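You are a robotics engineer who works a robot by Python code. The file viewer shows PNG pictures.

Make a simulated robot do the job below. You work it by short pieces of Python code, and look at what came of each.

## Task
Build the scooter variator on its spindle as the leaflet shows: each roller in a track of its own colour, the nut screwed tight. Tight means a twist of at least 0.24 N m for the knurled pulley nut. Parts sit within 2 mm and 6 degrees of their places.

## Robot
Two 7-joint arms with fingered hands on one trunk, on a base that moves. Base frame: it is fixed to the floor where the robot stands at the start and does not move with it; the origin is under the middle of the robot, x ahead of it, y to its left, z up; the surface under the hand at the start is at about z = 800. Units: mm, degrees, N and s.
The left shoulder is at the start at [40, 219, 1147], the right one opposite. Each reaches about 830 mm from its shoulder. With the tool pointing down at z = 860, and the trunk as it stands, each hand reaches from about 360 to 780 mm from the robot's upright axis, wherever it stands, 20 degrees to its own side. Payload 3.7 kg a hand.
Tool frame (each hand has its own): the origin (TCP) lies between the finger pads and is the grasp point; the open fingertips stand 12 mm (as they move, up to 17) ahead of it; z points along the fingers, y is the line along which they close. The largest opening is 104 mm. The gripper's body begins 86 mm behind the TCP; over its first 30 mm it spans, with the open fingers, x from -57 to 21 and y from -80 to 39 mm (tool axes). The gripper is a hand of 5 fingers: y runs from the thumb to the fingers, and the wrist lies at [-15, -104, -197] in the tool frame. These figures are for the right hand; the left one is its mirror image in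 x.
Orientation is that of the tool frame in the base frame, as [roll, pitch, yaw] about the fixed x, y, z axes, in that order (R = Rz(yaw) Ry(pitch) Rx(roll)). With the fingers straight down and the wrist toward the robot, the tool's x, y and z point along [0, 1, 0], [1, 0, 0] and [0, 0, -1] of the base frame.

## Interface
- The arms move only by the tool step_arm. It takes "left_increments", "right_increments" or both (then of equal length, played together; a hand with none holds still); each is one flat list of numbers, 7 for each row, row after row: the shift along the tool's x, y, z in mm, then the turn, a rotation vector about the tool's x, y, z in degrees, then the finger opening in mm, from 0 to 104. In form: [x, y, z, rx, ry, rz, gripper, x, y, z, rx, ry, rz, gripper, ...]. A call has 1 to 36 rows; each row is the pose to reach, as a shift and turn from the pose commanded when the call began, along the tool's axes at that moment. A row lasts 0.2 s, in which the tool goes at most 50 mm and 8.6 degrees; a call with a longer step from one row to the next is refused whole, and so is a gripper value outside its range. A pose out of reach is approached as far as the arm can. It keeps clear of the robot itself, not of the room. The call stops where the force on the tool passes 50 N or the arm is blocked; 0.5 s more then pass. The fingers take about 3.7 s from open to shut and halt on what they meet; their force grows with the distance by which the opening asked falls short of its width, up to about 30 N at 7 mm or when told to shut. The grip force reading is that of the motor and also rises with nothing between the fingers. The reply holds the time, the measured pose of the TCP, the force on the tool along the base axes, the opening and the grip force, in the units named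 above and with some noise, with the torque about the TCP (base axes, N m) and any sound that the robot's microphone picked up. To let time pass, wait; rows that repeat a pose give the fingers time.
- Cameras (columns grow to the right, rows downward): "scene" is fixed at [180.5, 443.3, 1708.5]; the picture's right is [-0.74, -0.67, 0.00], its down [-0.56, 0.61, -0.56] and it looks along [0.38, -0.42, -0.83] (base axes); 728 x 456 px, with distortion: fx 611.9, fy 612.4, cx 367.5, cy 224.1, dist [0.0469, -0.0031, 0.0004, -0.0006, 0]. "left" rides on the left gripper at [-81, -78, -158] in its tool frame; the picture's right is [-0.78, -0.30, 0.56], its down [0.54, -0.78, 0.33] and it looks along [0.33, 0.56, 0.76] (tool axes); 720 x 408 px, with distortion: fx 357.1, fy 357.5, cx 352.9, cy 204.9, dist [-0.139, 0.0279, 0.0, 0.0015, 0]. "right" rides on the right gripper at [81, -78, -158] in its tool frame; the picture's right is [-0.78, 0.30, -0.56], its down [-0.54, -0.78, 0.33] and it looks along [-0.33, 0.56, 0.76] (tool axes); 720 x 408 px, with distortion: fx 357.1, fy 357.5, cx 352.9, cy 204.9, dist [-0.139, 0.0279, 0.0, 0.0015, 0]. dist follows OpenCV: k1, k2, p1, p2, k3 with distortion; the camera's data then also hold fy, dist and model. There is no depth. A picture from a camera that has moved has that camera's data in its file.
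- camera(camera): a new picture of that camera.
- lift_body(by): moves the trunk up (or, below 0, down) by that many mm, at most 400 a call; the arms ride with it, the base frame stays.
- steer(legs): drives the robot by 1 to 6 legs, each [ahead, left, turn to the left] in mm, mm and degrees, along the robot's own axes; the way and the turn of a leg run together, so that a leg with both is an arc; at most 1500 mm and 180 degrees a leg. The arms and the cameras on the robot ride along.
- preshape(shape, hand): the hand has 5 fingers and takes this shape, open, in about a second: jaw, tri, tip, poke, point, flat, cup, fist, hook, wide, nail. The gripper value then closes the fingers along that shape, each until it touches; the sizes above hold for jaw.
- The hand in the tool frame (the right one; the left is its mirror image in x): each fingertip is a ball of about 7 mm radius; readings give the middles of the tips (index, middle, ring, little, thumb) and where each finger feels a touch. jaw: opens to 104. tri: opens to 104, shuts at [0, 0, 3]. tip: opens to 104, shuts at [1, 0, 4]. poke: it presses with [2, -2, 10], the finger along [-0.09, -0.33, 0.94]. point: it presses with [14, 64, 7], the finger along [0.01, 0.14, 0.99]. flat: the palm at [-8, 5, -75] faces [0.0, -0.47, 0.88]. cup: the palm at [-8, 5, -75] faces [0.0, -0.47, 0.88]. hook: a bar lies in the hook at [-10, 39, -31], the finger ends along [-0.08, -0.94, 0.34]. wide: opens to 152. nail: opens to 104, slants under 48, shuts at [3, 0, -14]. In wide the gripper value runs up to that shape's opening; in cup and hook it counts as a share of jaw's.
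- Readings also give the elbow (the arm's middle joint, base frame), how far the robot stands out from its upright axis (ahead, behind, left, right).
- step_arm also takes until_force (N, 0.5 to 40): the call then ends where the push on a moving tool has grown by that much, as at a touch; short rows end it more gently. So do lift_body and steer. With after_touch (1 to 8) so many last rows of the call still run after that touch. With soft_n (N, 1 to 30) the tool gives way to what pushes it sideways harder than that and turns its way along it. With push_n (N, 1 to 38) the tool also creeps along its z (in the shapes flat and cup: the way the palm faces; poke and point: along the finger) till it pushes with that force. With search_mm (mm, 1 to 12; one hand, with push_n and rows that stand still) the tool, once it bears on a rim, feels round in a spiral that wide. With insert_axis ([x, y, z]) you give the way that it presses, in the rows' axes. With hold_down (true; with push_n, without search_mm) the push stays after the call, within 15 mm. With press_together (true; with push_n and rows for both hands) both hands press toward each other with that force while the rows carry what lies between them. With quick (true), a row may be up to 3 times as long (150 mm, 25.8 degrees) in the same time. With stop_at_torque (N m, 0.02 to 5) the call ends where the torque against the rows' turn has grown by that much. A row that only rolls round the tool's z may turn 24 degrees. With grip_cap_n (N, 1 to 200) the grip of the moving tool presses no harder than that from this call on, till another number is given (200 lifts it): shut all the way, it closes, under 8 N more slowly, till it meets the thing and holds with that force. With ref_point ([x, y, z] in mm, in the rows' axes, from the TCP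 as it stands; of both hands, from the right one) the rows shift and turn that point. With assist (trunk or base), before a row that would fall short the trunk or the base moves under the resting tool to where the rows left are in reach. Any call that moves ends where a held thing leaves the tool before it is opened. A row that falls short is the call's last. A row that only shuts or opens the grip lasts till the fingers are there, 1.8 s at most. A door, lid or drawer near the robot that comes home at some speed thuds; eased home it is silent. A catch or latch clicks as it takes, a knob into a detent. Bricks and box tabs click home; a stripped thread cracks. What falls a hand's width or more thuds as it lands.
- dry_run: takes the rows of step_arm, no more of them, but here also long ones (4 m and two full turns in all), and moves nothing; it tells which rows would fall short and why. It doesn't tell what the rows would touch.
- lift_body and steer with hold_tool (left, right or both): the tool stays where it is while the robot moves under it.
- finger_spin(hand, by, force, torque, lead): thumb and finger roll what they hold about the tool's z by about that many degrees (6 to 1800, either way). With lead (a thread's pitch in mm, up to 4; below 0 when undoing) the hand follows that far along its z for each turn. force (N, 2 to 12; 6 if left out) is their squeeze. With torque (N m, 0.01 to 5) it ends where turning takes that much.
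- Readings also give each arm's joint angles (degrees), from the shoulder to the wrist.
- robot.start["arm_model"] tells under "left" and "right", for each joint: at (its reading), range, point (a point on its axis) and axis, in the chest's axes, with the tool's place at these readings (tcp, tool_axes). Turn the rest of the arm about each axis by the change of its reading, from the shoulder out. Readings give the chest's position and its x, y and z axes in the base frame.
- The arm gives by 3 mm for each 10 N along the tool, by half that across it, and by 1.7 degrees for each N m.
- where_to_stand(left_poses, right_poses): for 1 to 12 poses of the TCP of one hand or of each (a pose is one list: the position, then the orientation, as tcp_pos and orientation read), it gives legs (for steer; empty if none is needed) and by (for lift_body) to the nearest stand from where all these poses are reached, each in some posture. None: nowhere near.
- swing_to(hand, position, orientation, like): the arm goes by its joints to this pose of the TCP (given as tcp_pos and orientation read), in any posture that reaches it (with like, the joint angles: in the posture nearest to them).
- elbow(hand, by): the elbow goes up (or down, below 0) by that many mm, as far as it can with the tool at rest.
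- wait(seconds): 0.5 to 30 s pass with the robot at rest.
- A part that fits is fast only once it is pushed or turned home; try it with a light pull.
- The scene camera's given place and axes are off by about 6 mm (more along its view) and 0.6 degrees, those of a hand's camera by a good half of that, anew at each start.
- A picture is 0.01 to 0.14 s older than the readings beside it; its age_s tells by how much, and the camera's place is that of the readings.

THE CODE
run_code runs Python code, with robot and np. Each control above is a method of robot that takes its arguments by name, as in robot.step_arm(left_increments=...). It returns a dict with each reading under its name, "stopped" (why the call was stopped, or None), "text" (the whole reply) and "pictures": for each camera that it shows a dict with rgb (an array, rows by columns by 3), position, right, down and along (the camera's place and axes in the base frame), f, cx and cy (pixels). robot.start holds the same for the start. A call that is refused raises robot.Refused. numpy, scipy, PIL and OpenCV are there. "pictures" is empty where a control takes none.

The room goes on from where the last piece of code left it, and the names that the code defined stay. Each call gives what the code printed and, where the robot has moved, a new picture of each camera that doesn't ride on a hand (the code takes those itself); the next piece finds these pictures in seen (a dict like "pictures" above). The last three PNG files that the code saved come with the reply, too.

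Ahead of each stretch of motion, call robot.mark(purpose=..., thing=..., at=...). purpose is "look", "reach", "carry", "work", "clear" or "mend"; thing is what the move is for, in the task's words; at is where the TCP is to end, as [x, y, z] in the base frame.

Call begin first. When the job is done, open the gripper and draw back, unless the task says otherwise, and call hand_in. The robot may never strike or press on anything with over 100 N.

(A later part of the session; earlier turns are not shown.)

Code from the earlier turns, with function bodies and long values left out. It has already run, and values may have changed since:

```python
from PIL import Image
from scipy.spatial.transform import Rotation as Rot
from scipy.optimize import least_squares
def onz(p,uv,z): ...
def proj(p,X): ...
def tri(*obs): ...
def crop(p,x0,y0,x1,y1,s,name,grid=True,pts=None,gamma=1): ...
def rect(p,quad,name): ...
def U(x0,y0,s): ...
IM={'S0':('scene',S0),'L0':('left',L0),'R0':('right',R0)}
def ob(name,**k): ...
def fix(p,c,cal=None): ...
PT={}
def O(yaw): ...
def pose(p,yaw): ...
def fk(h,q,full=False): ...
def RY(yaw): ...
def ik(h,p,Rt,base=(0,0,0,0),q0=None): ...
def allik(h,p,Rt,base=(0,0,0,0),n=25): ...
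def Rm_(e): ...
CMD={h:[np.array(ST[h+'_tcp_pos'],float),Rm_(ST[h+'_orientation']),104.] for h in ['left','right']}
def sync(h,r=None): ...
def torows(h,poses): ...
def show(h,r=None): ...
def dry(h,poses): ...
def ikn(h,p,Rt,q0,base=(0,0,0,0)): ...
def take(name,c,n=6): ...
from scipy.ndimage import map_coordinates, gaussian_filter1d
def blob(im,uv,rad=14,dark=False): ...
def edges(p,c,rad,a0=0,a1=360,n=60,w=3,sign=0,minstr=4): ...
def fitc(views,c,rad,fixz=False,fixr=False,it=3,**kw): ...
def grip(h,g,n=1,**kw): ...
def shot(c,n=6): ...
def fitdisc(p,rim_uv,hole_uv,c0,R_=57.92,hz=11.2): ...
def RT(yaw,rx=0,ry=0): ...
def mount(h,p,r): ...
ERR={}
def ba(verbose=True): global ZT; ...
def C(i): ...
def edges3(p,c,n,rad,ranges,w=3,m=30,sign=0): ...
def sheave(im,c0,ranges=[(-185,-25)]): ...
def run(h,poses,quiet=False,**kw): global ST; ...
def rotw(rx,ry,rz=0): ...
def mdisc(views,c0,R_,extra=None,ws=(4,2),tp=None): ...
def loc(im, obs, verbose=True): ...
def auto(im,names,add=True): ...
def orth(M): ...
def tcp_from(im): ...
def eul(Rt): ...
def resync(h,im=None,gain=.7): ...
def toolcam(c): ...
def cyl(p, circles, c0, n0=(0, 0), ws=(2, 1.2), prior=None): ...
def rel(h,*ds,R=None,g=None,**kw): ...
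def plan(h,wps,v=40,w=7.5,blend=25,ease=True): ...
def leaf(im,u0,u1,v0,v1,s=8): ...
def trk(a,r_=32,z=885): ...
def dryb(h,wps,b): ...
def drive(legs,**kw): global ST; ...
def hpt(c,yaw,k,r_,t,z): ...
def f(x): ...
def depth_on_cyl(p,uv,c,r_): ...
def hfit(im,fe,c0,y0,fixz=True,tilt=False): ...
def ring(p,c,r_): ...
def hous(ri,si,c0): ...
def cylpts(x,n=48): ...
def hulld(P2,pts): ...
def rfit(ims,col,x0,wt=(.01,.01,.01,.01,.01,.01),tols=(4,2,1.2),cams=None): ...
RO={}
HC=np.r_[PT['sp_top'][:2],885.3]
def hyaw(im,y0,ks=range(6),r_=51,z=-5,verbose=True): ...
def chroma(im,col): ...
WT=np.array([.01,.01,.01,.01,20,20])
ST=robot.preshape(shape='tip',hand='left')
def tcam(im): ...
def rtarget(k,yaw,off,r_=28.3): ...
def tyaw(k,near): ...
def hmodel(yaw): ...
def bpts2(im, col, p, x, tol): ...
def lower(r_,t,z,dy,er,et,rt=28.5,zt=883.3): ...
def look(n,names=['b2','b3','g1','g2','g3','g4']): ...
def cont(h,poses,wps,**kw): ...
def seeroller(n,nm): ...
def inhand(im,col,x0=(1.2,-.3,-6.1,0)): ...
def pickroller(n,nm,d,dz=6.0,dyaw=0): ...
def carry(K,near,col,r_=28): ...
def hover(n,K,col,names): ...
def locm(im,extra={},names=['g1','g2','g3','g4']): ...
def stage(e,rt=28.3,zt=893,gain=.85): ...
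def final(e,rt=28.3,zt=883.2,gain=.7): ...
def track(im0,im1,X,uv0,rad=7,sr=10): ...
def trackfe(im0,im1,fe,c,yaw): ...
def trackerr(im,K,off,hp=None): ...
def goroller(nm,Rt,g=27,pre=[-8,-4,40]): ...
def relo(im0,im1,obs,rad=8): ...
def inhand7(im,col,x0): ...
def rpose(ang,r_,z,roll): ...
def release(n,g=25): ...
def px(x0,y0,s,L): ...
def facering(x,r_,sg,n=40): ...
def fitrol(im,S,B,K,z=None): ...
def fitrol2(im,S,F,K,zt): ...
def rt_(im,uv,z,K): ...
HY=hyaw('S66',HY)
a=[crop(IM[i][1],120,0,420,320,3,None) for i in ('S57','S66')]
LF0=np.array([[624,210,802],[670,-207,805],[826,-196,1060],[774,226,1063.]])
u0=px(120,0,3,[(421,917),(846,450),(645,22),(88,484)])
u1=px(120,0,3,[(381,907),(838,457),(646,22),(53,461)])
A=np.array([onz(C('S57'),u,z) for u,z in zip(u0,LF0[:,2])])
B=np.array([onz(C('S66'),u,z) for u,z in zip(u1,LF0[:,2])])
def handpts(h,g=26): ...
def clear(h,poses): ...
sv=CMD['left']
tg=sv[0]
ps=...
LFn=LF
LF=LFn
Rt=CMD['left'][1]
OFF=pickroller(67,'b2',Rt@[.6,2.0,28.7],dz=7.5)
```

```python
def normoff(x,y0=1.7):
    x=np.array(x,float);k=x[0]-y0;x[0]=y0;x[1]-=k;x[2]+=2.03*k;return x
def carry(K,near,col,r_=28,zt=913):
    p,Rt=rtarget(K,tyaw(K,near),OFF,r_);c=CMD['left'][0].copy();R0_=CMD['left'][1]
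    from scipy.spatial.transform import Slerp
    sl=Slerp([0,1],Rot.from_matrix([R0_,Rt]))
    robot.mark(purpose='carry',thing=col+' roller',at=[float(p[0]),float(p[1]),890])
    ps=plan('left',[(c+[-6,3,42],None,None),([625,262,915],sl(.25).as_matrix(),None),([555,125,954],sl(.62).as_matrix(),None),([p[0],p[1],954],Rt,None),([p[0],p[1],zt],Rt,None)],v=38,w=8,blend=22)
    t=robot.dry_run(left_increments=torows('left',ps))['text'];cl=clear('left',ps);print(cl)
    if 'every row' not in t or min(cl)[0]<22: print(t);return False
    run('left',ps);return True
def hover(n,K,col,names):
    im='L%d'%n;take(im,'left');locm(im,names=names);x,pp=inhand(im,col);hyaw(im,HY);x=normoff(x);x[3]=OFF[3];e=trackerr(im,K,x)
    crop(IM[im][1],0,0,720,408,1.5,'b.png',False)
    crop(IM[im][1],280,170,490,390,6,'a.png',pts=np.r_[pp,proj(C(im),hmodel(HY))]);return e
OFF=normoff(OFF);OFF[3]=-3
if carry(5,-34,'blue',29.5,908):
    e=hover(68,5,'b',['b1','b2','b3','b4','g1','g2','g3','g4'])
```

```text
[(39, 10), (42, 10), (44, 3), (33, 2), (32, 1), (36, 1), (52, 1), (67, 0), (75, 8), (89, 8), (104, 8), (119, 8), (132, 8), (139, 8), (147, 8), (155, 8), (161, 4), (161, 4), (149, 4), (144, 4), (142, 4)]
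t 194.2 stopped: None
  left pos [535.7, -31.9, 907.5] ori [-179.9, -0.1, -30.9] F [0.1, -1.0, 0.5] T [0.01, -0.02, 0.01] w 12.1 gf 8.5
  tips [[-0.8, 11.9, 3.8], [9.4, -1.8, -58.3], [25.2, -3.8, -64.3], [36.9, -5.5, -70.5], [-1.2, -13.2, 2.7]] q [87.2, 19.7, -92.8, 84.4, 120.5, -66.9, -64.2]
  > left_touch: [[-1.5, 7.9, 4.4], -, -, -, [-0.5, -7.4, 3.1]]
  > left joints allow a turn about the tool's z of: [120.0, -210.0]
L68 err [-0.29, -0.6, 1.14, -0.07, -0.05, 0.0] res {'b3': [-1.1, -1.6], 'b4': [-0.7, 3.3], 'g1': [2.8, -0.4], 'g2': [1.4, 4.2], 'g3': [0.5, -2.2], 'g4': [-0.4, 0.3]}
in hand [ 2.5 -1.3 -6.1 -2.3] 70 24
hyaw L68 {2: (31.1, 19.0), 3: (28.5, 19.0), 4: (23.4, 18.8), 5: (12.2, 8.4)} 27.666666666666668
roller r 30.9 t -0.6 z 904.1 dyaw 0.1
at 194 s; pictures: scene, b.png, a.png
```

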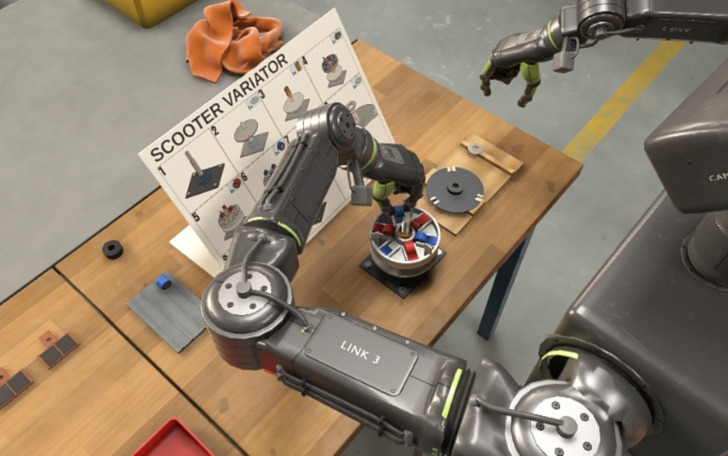

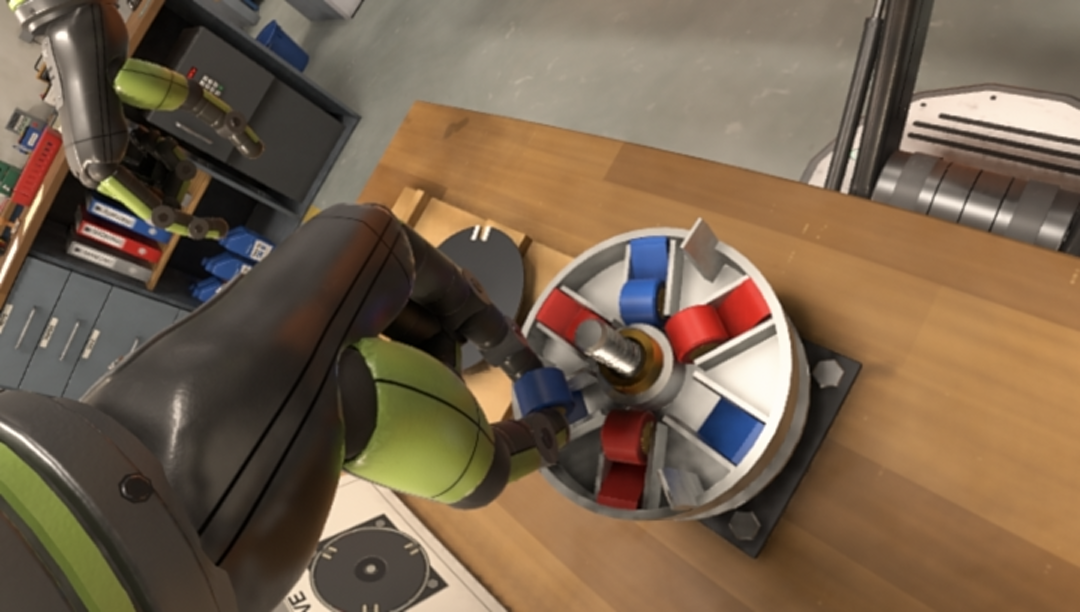

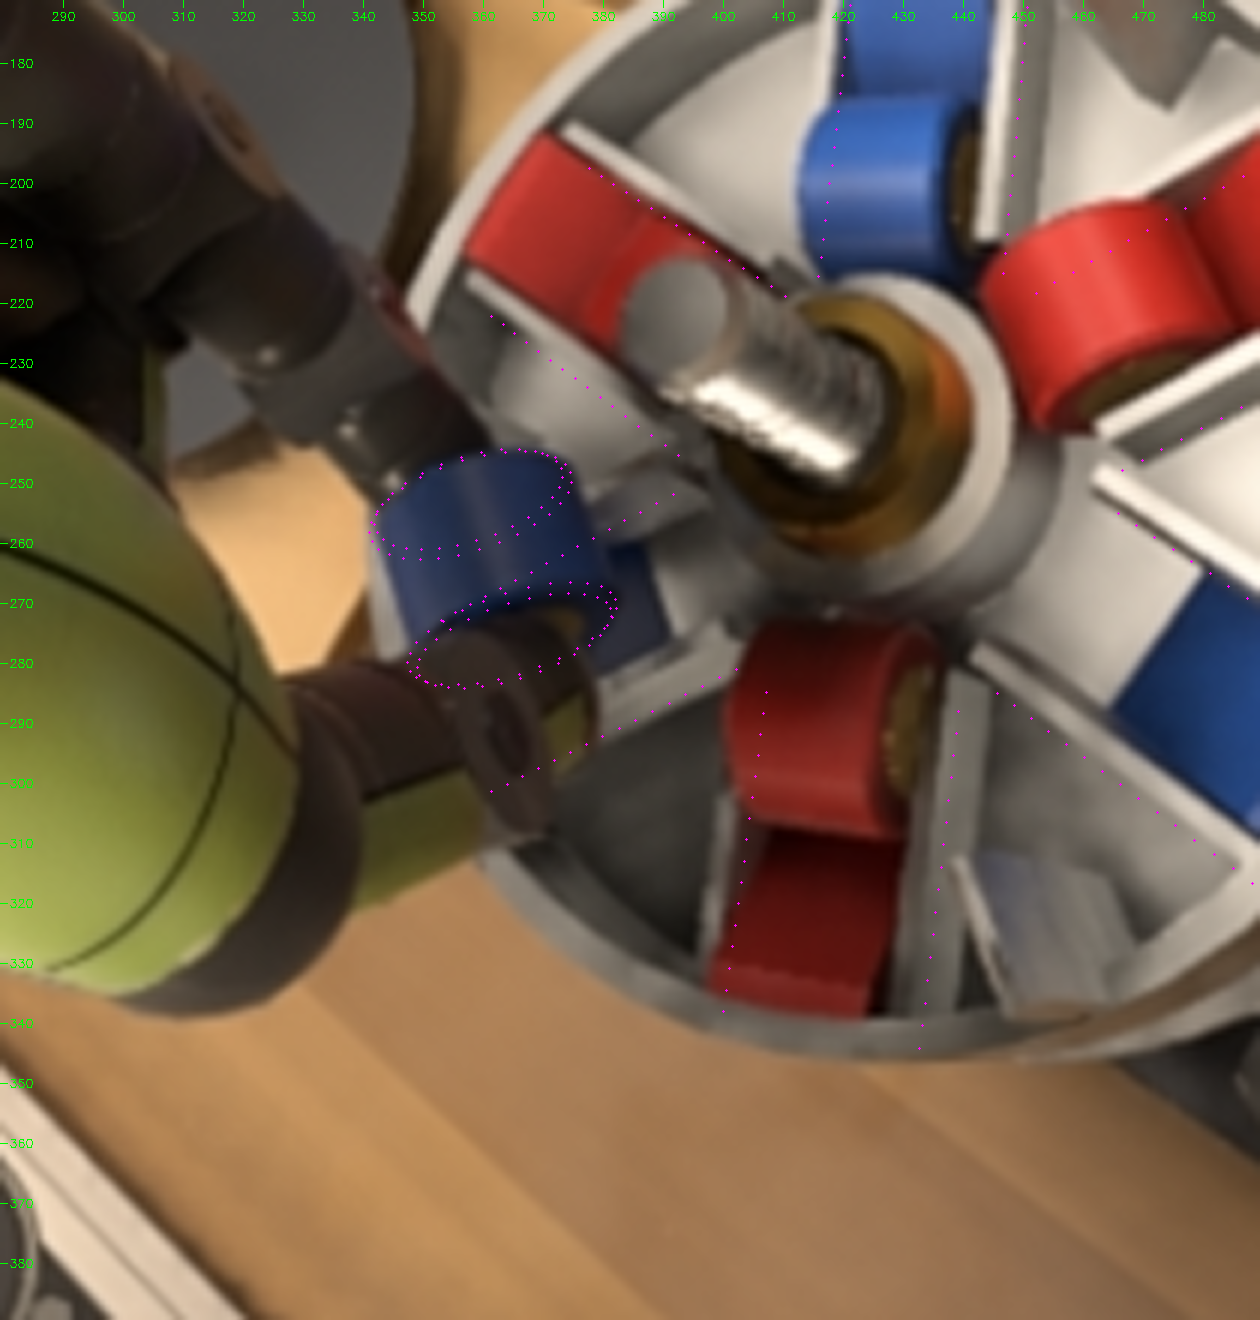

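```python
def wallfit(im,walls,hp0,sp=None,tols=(4,2,1.2),zw=1.0):
    p=C(im);g=IM[im][1]['rgb'].astype(float).min(2);x=np.array(hp0,float)
    for tol in tols:
        obs=[]
        for k,sg,r0,r1 in walls:
            rr=np.arange(r0,r1,1.);uv=proj(p,[hpt(x,x[3],k,r_,sg*9.8,-6.5) for r_ in rr]);T=uv[-1]-uv[0];N=np.array([-T[1],T[0]])/np.linalg.norm(T)
            t=np.linspace(-tol-4,tol+4,81)
            for q,r_ in zip(uv,rr):
                P_=q+np.outer(t,N);val=map_coordinates(g,[P_[:,1],P_[:,0]],order=1);d=gaussian_filter1d(val,.5/(t[1]-t[0]),order=1)/(t[1]-t[0])
                a=np.interp(t-1.5,t,d);b=-np.interp(t+1.5,t,d);s=np.sqrt(np.maximum(a,0)*np.maximum(b,0))*(abs(t)<tol);i=s.argmax()
                if s[i]>7: obs.append((k,sg,r_,P_[i],N))
        def f(v):
            uv=proj(p,[hpt(v,v[3],k,r_,sg*9.8,-6.5) for k,sg,r_,_,_ in obs]);d=np.array([(u-o[3])@o[4] for u,o in zip(uv,obs)])
            return np.r_[d/(1+(d/.4)**2)**.25,(v[2]-HC[2])*zw,[] if sp is None else 2*(proj(p,v[:3]+[0,0,35.4])-sp)]
        so=least_squares(f,x);x=so.x
    print('housing',np.round(x,1),len(obs),'mad %.2f'%np.median(abs(so.fun)),so.fun[-2:]);return x
def hm2(x): return np.array([hpt(x,x[3],k,r_,sg*9.8,-6.5) for k in range(6) for sg in(-1,1) for r_ in np.arange(21,53,2.)])
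ERR.pop('L68');sp=px(280,170,6,[(675,315)])[0];c0=onz(C('L68'),sp,920.7);print(c0)
W5=[(1,1,22,50),(1,-1,22,50),(2,-1,22,50),(2,1,42,50),(3,-1,22,50),(3,1,40,50),(4,1,36,50),(4,-1,36,50),(0,1,24,50),(0,-1,36,48),(5,1,22,30),(5,-1,22,30)]
hp=wallfit('L68',W5,np.r_[c0[:2],885.3,HY]);hp=wallfit('L68',W5,hp,sp)
x,pp=inhand('L68','b');x=normoff(x);x[3]=-1;e=trackerr('L68',5,x,hp)
crop(IM['L68'][1],320,150,540,360,5,'a.png',pts=proj(C('L68'),hm2(hp)));take('S68','scene');crop(IM['S68'][1],375,185,440,250,14,'b.png',gamma=.7)
```

```text
[502.3 -19.5 920.7]
housing [503.3 -19.3 886.7  25.9] 172 mad 0.13 [-0.1  1.4]
housing [503.2 -19.6 885.9  25.8] 170 mad 0.22 [-3.4  2.1]
in hand [ 2.5 -1.3 -6.1 -2.3] 70 24
roller r 30.6 t 4.3 z 904.7 dyaw 2.3
at 194 s; pictures: a.png, b.png
```

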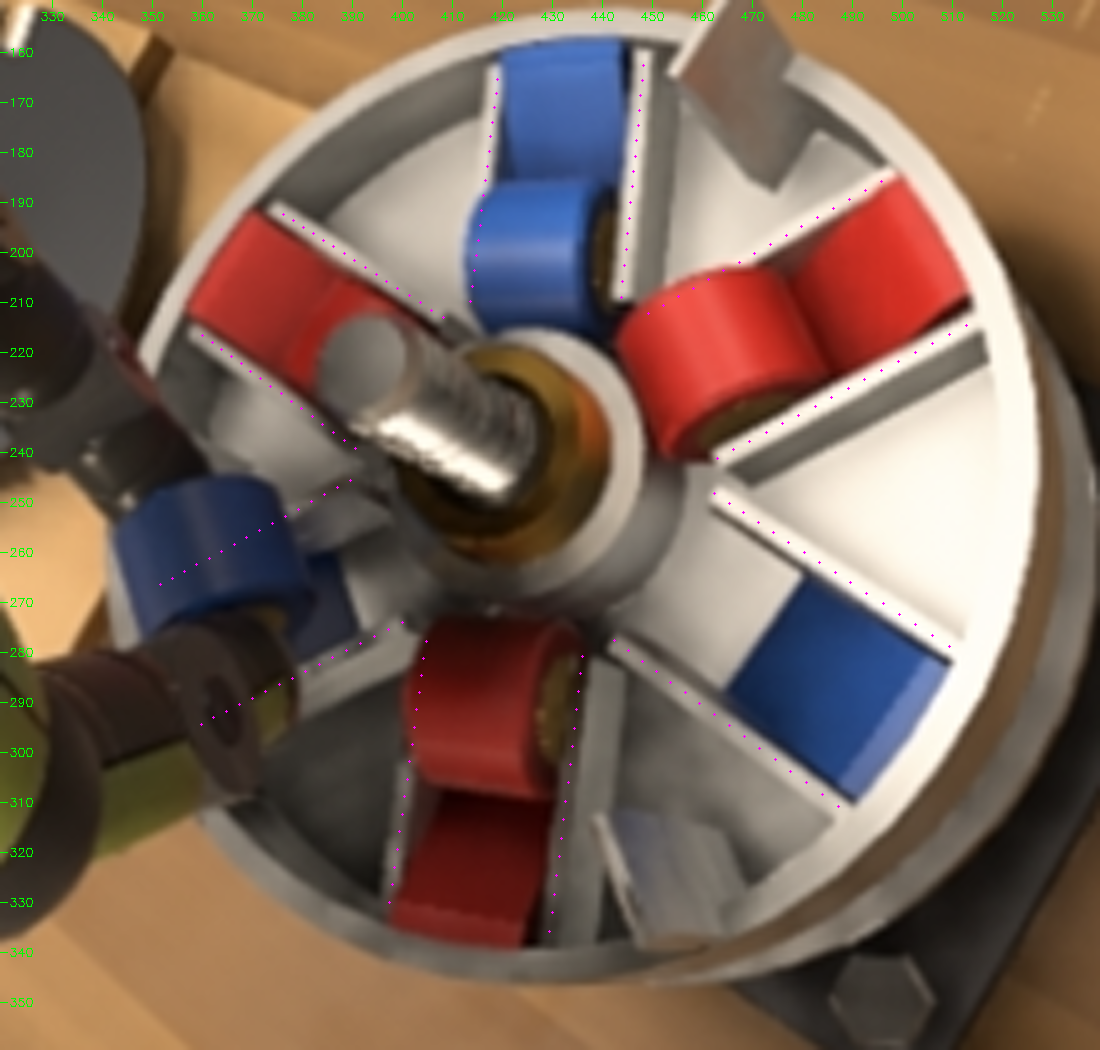

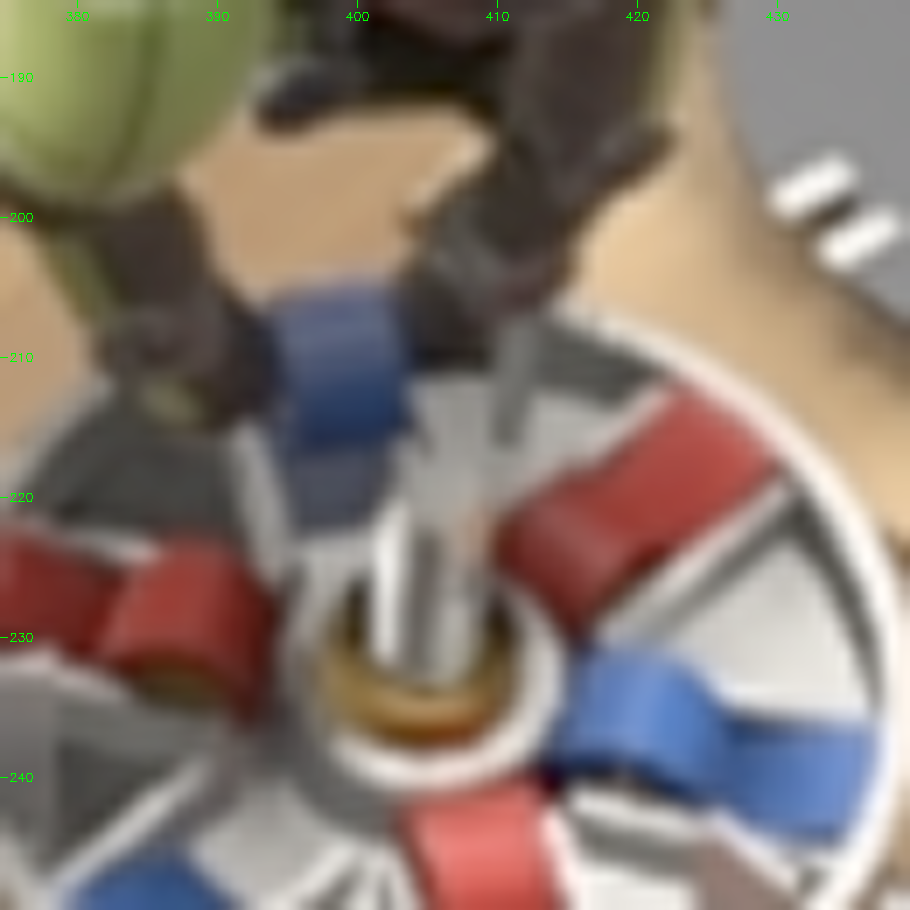

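```python
for z in (902,905): print(z,rt_('S68',px(375,185,14,[(340,367)])[0],z,5))
print('sleeve',rt_('S68',px(375,185,14,[(421,660)])[0],890.5,5),'track',rt_('S68',px(375,185,14,[(345,525)])[0],870,5),rt_('S66',px(358,192,10,[(1343-960,158)])[0],879,5),'tip',rt_('S66',px(358,192,10,[(1443-960,280)])[0],920.7,5))
print(np.array(ST['left_tcp_pos']),tcp_from('L68')[0],CMD['left'][0]);hp=wallfit('L68',W5,hp,zw=.01)
```

```text
902 (32.2, 1.9)
905 (30.1, 2.6)
sleeve (-2.5, 1.5) track (31.6, 0.1) (56.2, -0.6) tip (-0.0, 0.2)
[535.7 -31.9 907.5] [533.6 -32.9 909.2] [532.3 -32.9 908. ]
housing [503.3 -18.5 888.2  25.9] 172 mad 0.11 [-0.  0.]
at 194 s; pictures: none, as the robot has not moved
```

```python
er,et=e[4],e[5];d=-3.0*er-2.8*et;Rn=rotw(0,0,-2.3)@CMD['left'][1]
run('left',rel('left',d+[0,0,-2.5],d+[0,0,-10],R=Rn,v=4.5,blend=0,ease=False),until_force=2.5)
im='L69';take(im,'left');take('S69','scene');hp=wallfit(im,W5,hp,zw=.3)
x,pp=inhand(im,'b');x=normoff(x);x[3]=-1;e=trackerr(im,5,x,hp)
crop(IM[im][1],300,170,470,330,7,'a.png',pts=proj(C(im),hm2(hp)),gamma=.7);crop(IM['S69'][1],375,185,440,250,14,'b.png',gamma=.7)
```

```text
t 195.2 stopped: None
  left pos [529.5, -32.2, 899.4] ori [-179.9, 0.0, -33.4] F [1.1, -0.2, -0.7] T [-0.05, -0.03, -0.03] w 12.1 gf 8.2
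  tips [[-0.8, 11.9, 3.8], [9.4, -1.8, -58.3], [25.2, -3.8, -64.3], [36.9, -5.5, -70.5], [-1.2, -13.2, 2.7]] q [86.1, 19.3, -92.9, 84.4, 120.1, -67.6, -66.1]
  > left_touch: [[-0.8, 8.4, 3.4], -, -, -, [-0.6, -6.8, 2.5]]
  > left joints allow a turn about the tool's z of: [120.0, -50.0]
housing [504.6 -18.9 887.   25.8] 165 mad 0.11 [0.1 0.5]
in hand [ 2.3 -1.4 -6.3 -2.4] 73 15
roller r 26.5 t 0.5 z 894.5 dyaw -0.1
at 195 s; pictures: scene, a.png, b.png
```

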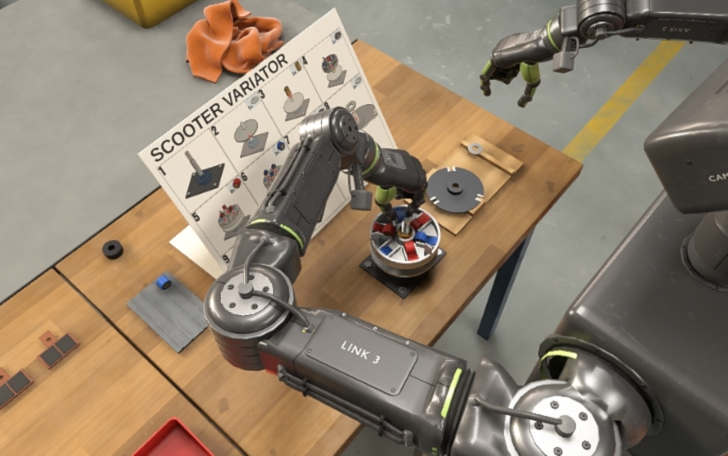

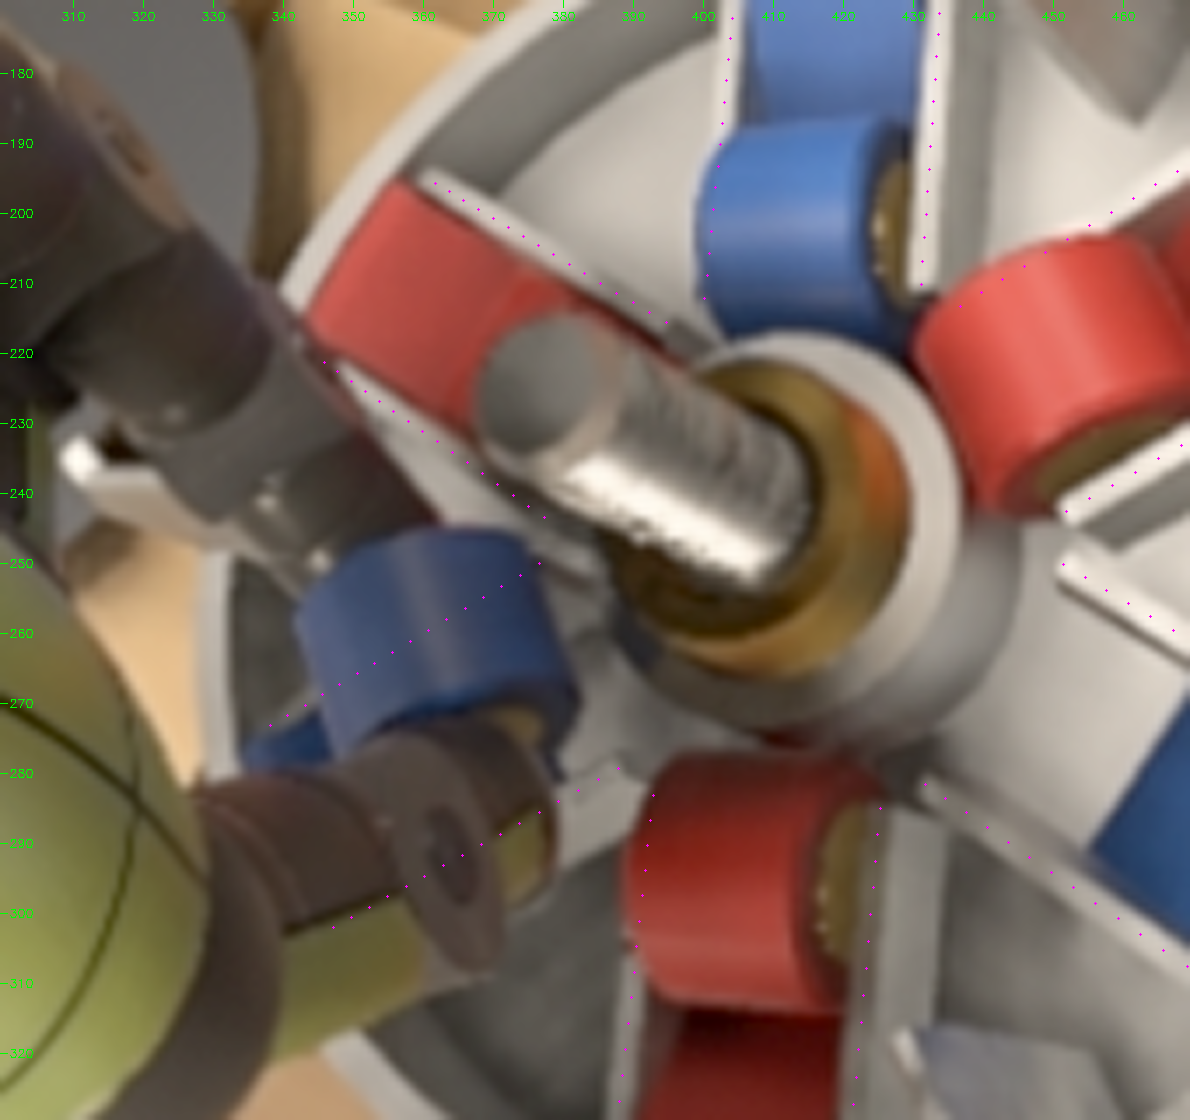

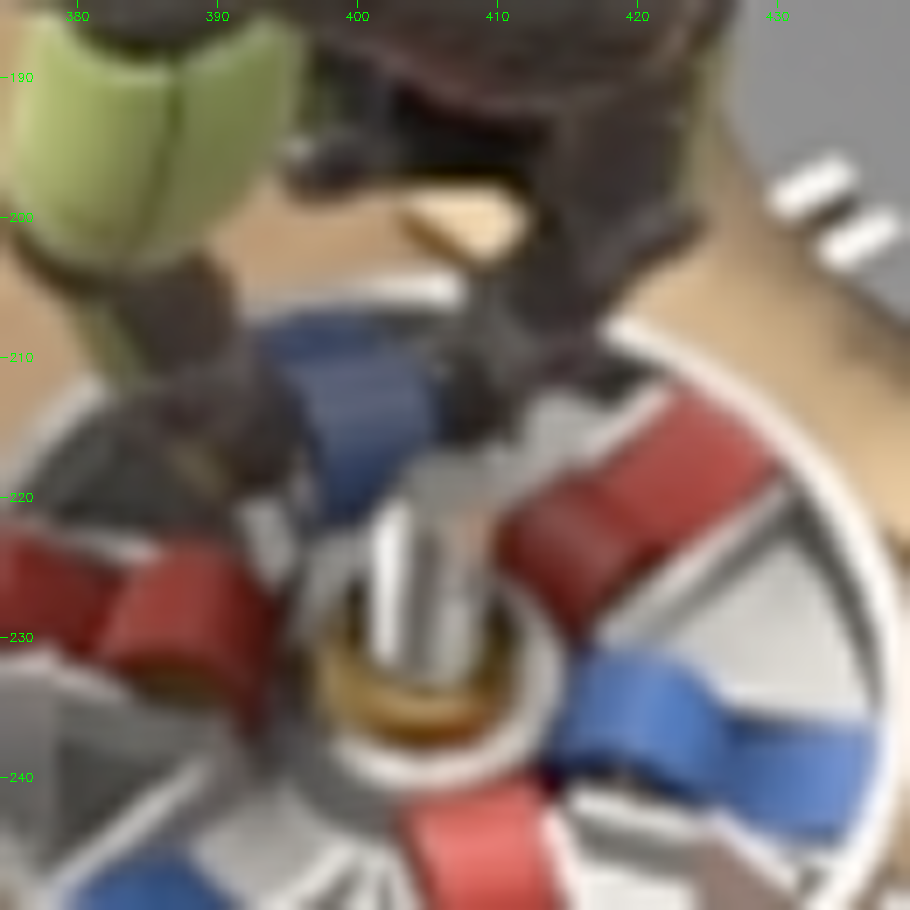

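```python
ts=rt_('S69',px(375,185,14,[(372,430)])[0],893.5,5);print(ts)
tt=(e[1]+ts[1])/2;d=(27.3-e[0])*er*.8-tt*et*.7
run('left',rel('left',d+[0,0,-2.5],d+[0,0,-8.3],v=3,blend=0,ease=False),until_force=2.5)
im='L70';take(im,'left');hp=wallfit(im,W5,hp,zw=.3)
x,pp=inhand(im,'b');x=normoff(x);x[3]=-1;e=trackerr(im,5,x,hp)
crop(IM[im][1],300,170,470,330,7,'a.png',pts=proj(C(im),hm2(hp)),gamma=.7)
```

```text
(28.3, -1.3)
t 197.1 stopped: None
  left pos [530.0, -32.9, 890.2] ori [-179.9, 0.0, -33.4] F [-0.4, -0.3, 0.1] T [0.01, 0.01, -0.04] w 12.1 gf 8.3
  tips [[-0.7, 13.7, 3.6], [9.4, -1.8, -58.3], [25.2, -3.8, -64.3], [36.9, -5.5, -70.5], [-1.0, -12.1, 3.0]] q [85.1, 19.3, -93.1, 84.0, 119.5, -67.2, -66.8]
  > left_touch: [[-1.1, 7.1, 4.2], -, -, -, [-0.7, -7.0, 2.9]]
  > left joints allow a turn about the tool's z of: [120.0, -50.0]
housing [503.6 -17.1 887.9  27.8] 159 mad 0.10 [-0.1  0.8]
in hand [ 3.  -1.7 -6.1 -3.8] 47 22
roller r 26.1 t 0.2 z 887.8 dyaw -2.0
at 197 s; pictures: scene, a.png
```

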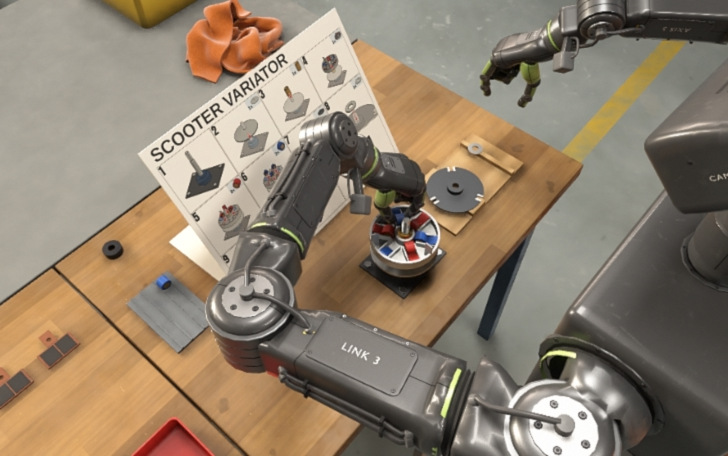

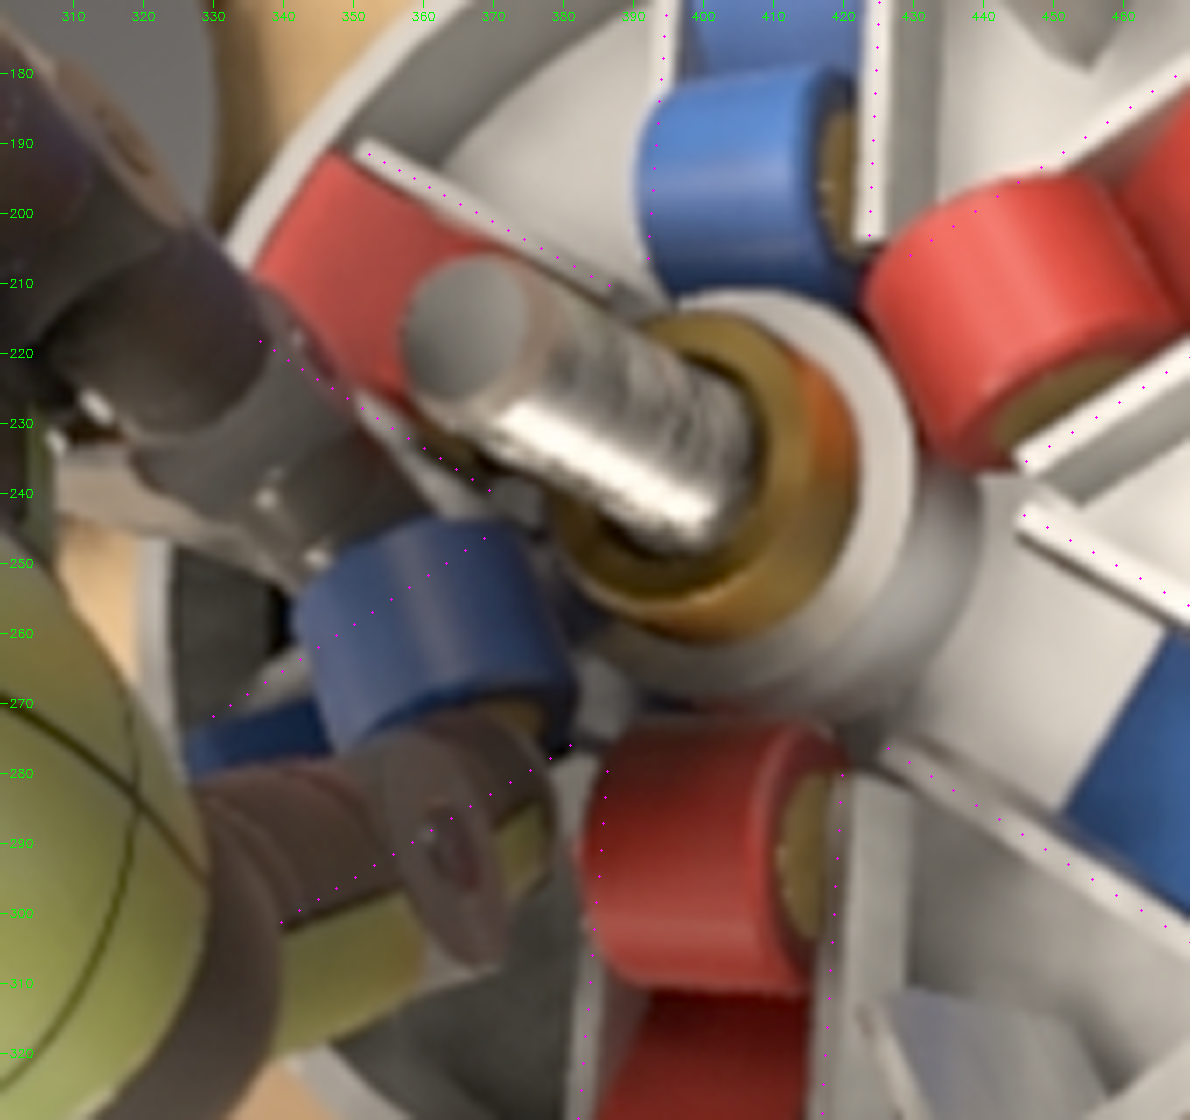

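```python
release(71,20);hp=wallfit('L71',W5,hp,zw=.3)
```

```text
t 198.3 stopped: None
  left pos [530.1, -32.8, 890.3] ori [-179.9, 0.0, -33.4] F [-0.3, 0.5, -0.3] T [0.01, -0.05, 0.0] w 20.1 gf 0.0
  tips [[-0.3, 17.1, 3.9], [7.7, -4.0, -51.1], [24.7, -6.4, -58.2], [36.9, -8.1, -64.2], [-0.4, -17.8, 2.7]] q [85.1, 19.2, -93.1, 84.0, 119.5, -67.2, -66.7]
  > left_mean force: [-0.19, -0.43, 0.28]
  > right_mean force: [-0.29, 0.1, -0.01]
  > left joints allow a turn about the tool's z of: [120.0, -50.0]
housing [503.6 -17.1 888.   27.9] 162 mad 0.12 [0.3 0.8]
at 198 s; pictures: scene, a.png
```

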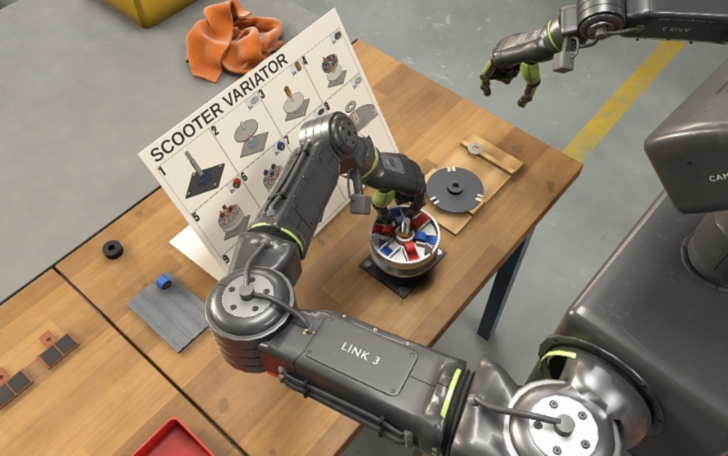

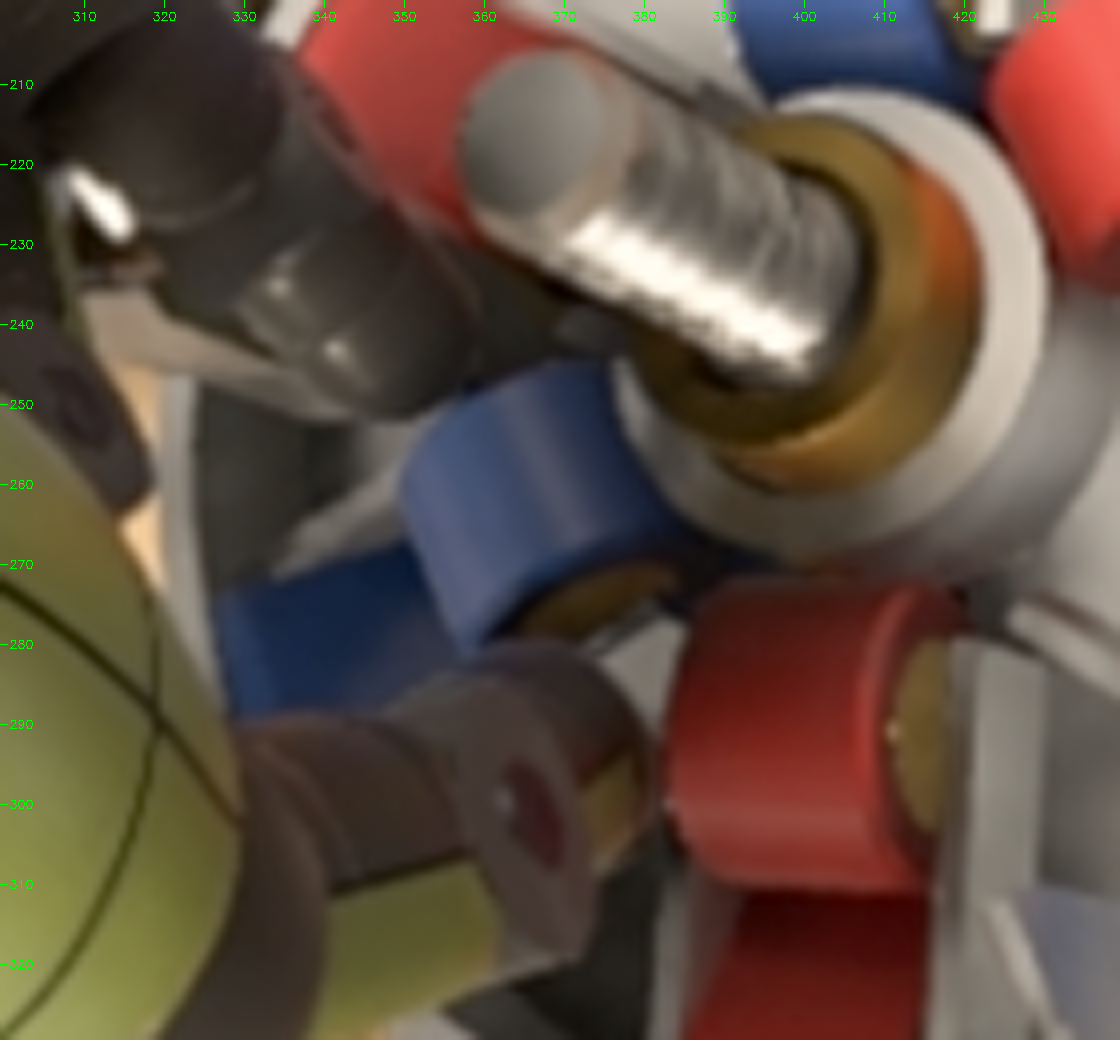

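```python
from scipy.spatial.transform import Slerp
HY=27.9
x3=rfit(['L66'],'b',np.r_[RO['b3'][:2],816,RO['b3'][3:]],wt=WT+[0,0,20,.1,0,0],tols=(5,3,1.5))
Rt=RT(92,0,-12);p=CMD['left'][0].copy();sl=Slerp([0,1],Rot.from_matrix([CMD['left'][1],Rt]))
tg=np.array([769,291.5,816])-1.6*Rt[:,1]-26*Rt[:,2]+[-.5,-.5,0]
ps=plan('left',[(np.r_[p[:2],954],None,None),([555,125,952],sl(.45).as_matrix(),None),([625,265,918],sl(.8).as_matrix(),None),(tg+[-16,8,42],Rt,None),(tg,Rt,None)],v=40,w=8,blend=24)
ps=[(a,b,c if i<4 else 26) for i,(a,b,c) in enumerate(ps)]
t=robot.dry_run(left_increments=torows('left',ps))['text'];cl=clear('left',ps);print(t,cl,[np.round(q[0]-p,1) for q in ps[:4]])
if 'every row' in t and min(cl)[0]>=22:
    robot.mark(purpose='reach',thing='blue roller',at=[768,292,821]);run('left',ps)
    x,d=seeroller(72,'b3');HY=hyaw('S72',HY)
```

```text
roller b [768.3, 292.2, 816.0, 3.1, 10.0, 15.0] mad 0.11 [62]
every row is in reach
left fingertips at the last pose, as now bent (base frame): [[785.0, 298.0, 838.0], [763.0, 316.0, 891.0], [760.0, 334.0, 895.0], [758.0, 346.0, 897.0], [750.0, 297.0, 839.0]] [(137, 4), (146, 4), (159, 4), (164, 4), (159, 8), (150, 8), (142, 8), (134, 8), (128, 8), (119, 8), (104, 8), (89, 8), (75, 8), (71, 7), (57, 1), (44, 1), (40, 1), (49, 1), (64, 4), (60, 13), (50, 13), (48, 13)] [array([ 0. ,  0. , 13.6]), array([ 0. ,  0.1, 42.7]), array([ 1.7, 10.1, 63.8]), array([ 5.2, 31.8, 63.9])]
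t 203.1 stopped: None
  left pos [768.0, 298.3, 843.0] ori [-179.9, 12.0, 92.0] F [0.1, -0.4, 1.1] T [0.03, 0.03, -0.01] w 25.5 gf 0.1
  tips [[-0.5, 20.1, 3.7], [7.8, -4.2, -47.7], [24.9, -7.0, -55.1], [37.0, -7.7, -61.0], [0.5, -21.3, 3.0]] q [86.6, 44.4, -106.7, 64.9, 88.6, -33.5, 30.7]
  > left joints allow a turn about the tool's z of: [0.0, -90.0]
roller b [766.3, 290.9, 815.2, 2.4, 10.0, 15.0] mad 0.23 [97]
roller in tool [-1.8 -0.5 27.7] tcp [766.6 298.4 842. ] [766.7 296.3 841.4]
hyaw S72 {0: (28.0, 18.2), 1: (27.3, 18.8), 2: (27.0, 15.8), 3: (28.1, 20.4), 4: (28.6, 17.4), 5: (29.0, 19.4)} 28.2
at 203 s; pictures: scene, a.png
```

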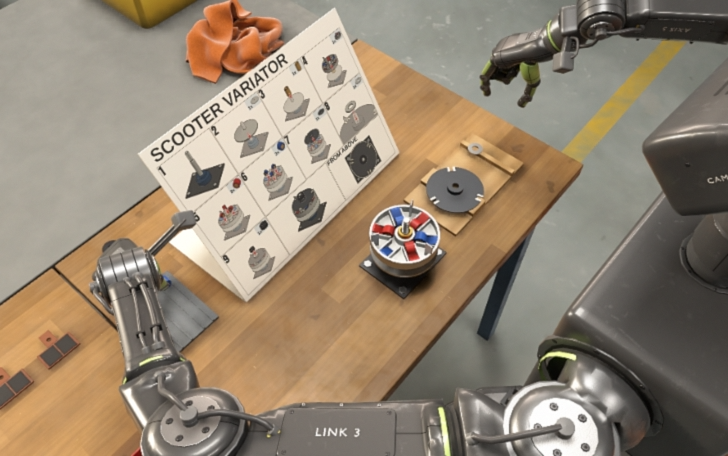

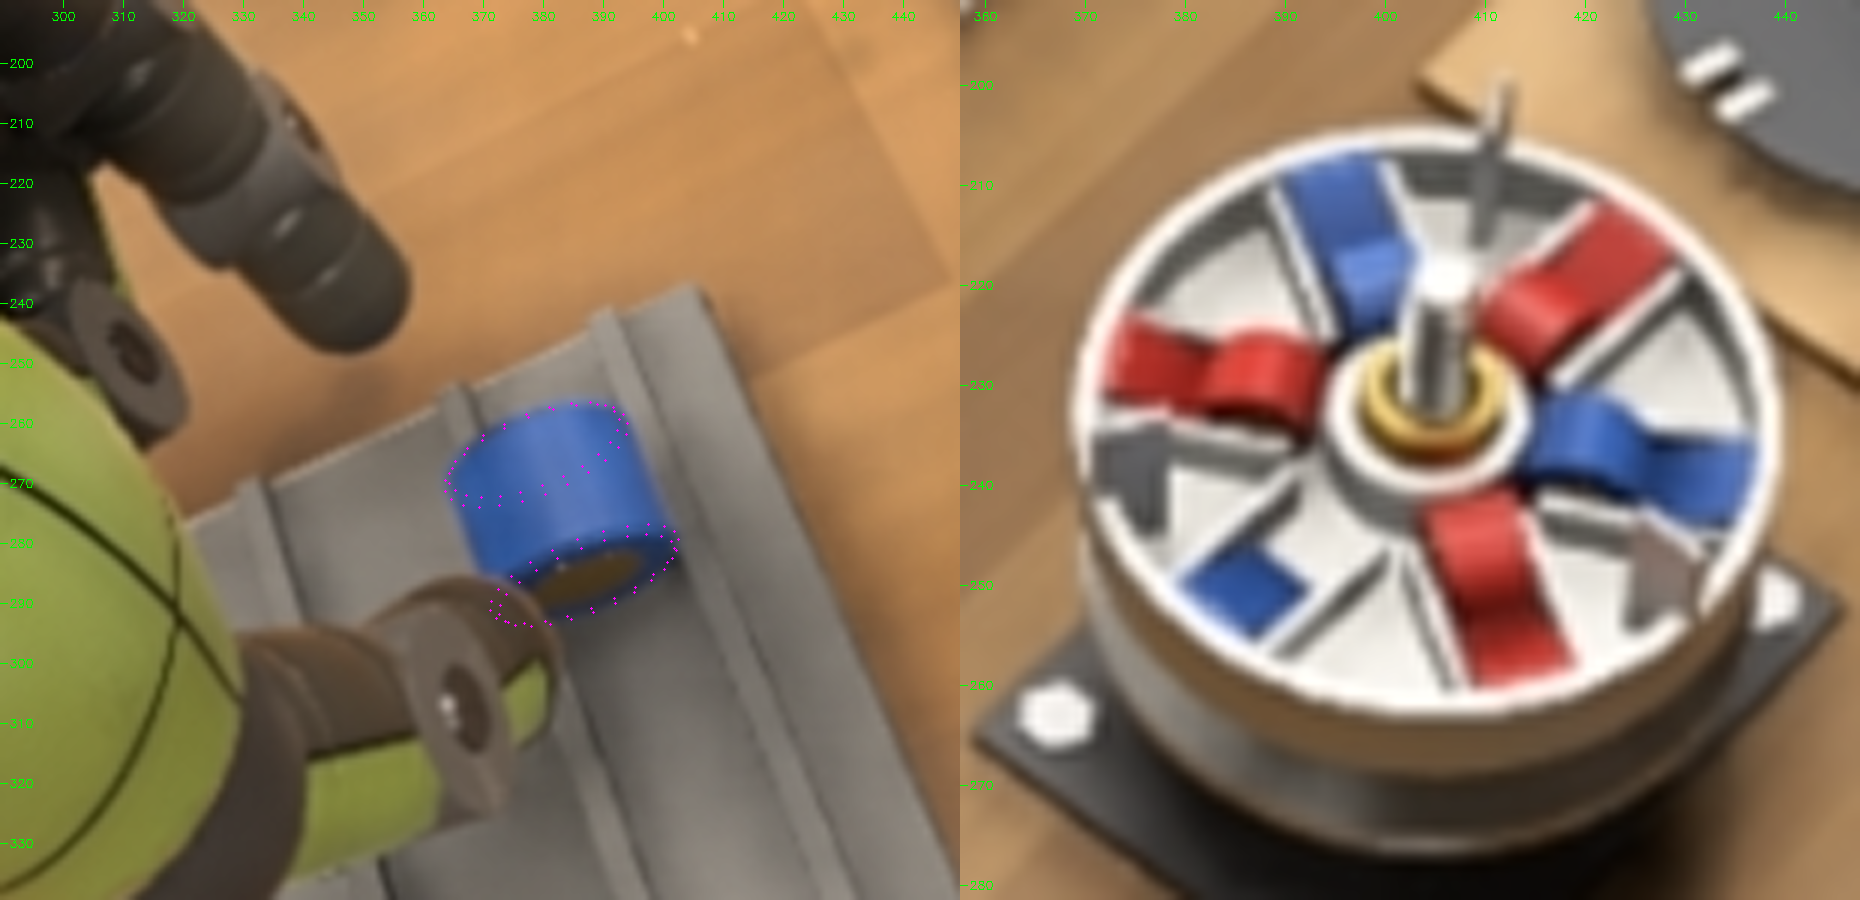

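```python
Rt=CMD['left'][1];sh=np.array([-1.7,-2.1,20.7])
run('left',rel('left',Rt@(sh*[1,1,.3]),Rt@sh,v=4.5,blend=0,ease=False),until_force=3,quiet=True)
if ST['stopped']: show('left')
else:
    grip('left',0,2,grip_cap_n=8)
    im='L73';take(im,'left');OFF,pp=inhand(im,'b');crop(IM[im][1],300,215,420,325,8,'a.png',pts=pp)
```

```text
t 206.8 stopped: None
  left pos [767.1, 294.2, 821.1] ori [-179.9, 11.9, 92.0] F [0.3, -0.2, 0.0] T [0.02, 0.03, 0.02] w 11.5 gf 8.0
  tips [[-1.1, 9.8, 3.5], [8.1, -3.1, -53.9], [24.6, -7.1, -61.6], [36.3, -7.0, -66.9], [0.2, -15.2, 3.7]] q [85.2, 42.9, -108.8, 64.1, 87.9, -30.5, 32.5]
  > left_mean force: [-0.12, 0.09, 0.1]
  > left_touch: [[-1.3, 5.2, 4.7], -, -, -, [-0.1, -10.6, 3.0]]
  > right_mean force: [0.07, -0.13, 0.12]
  > left joints allow a turn about the tool's z of: [0.0, -90.0]
in hand [ 0.2 -0.2 -6.4 -4.1] 77 22
at 207 s; pictures: scene, a.png
```

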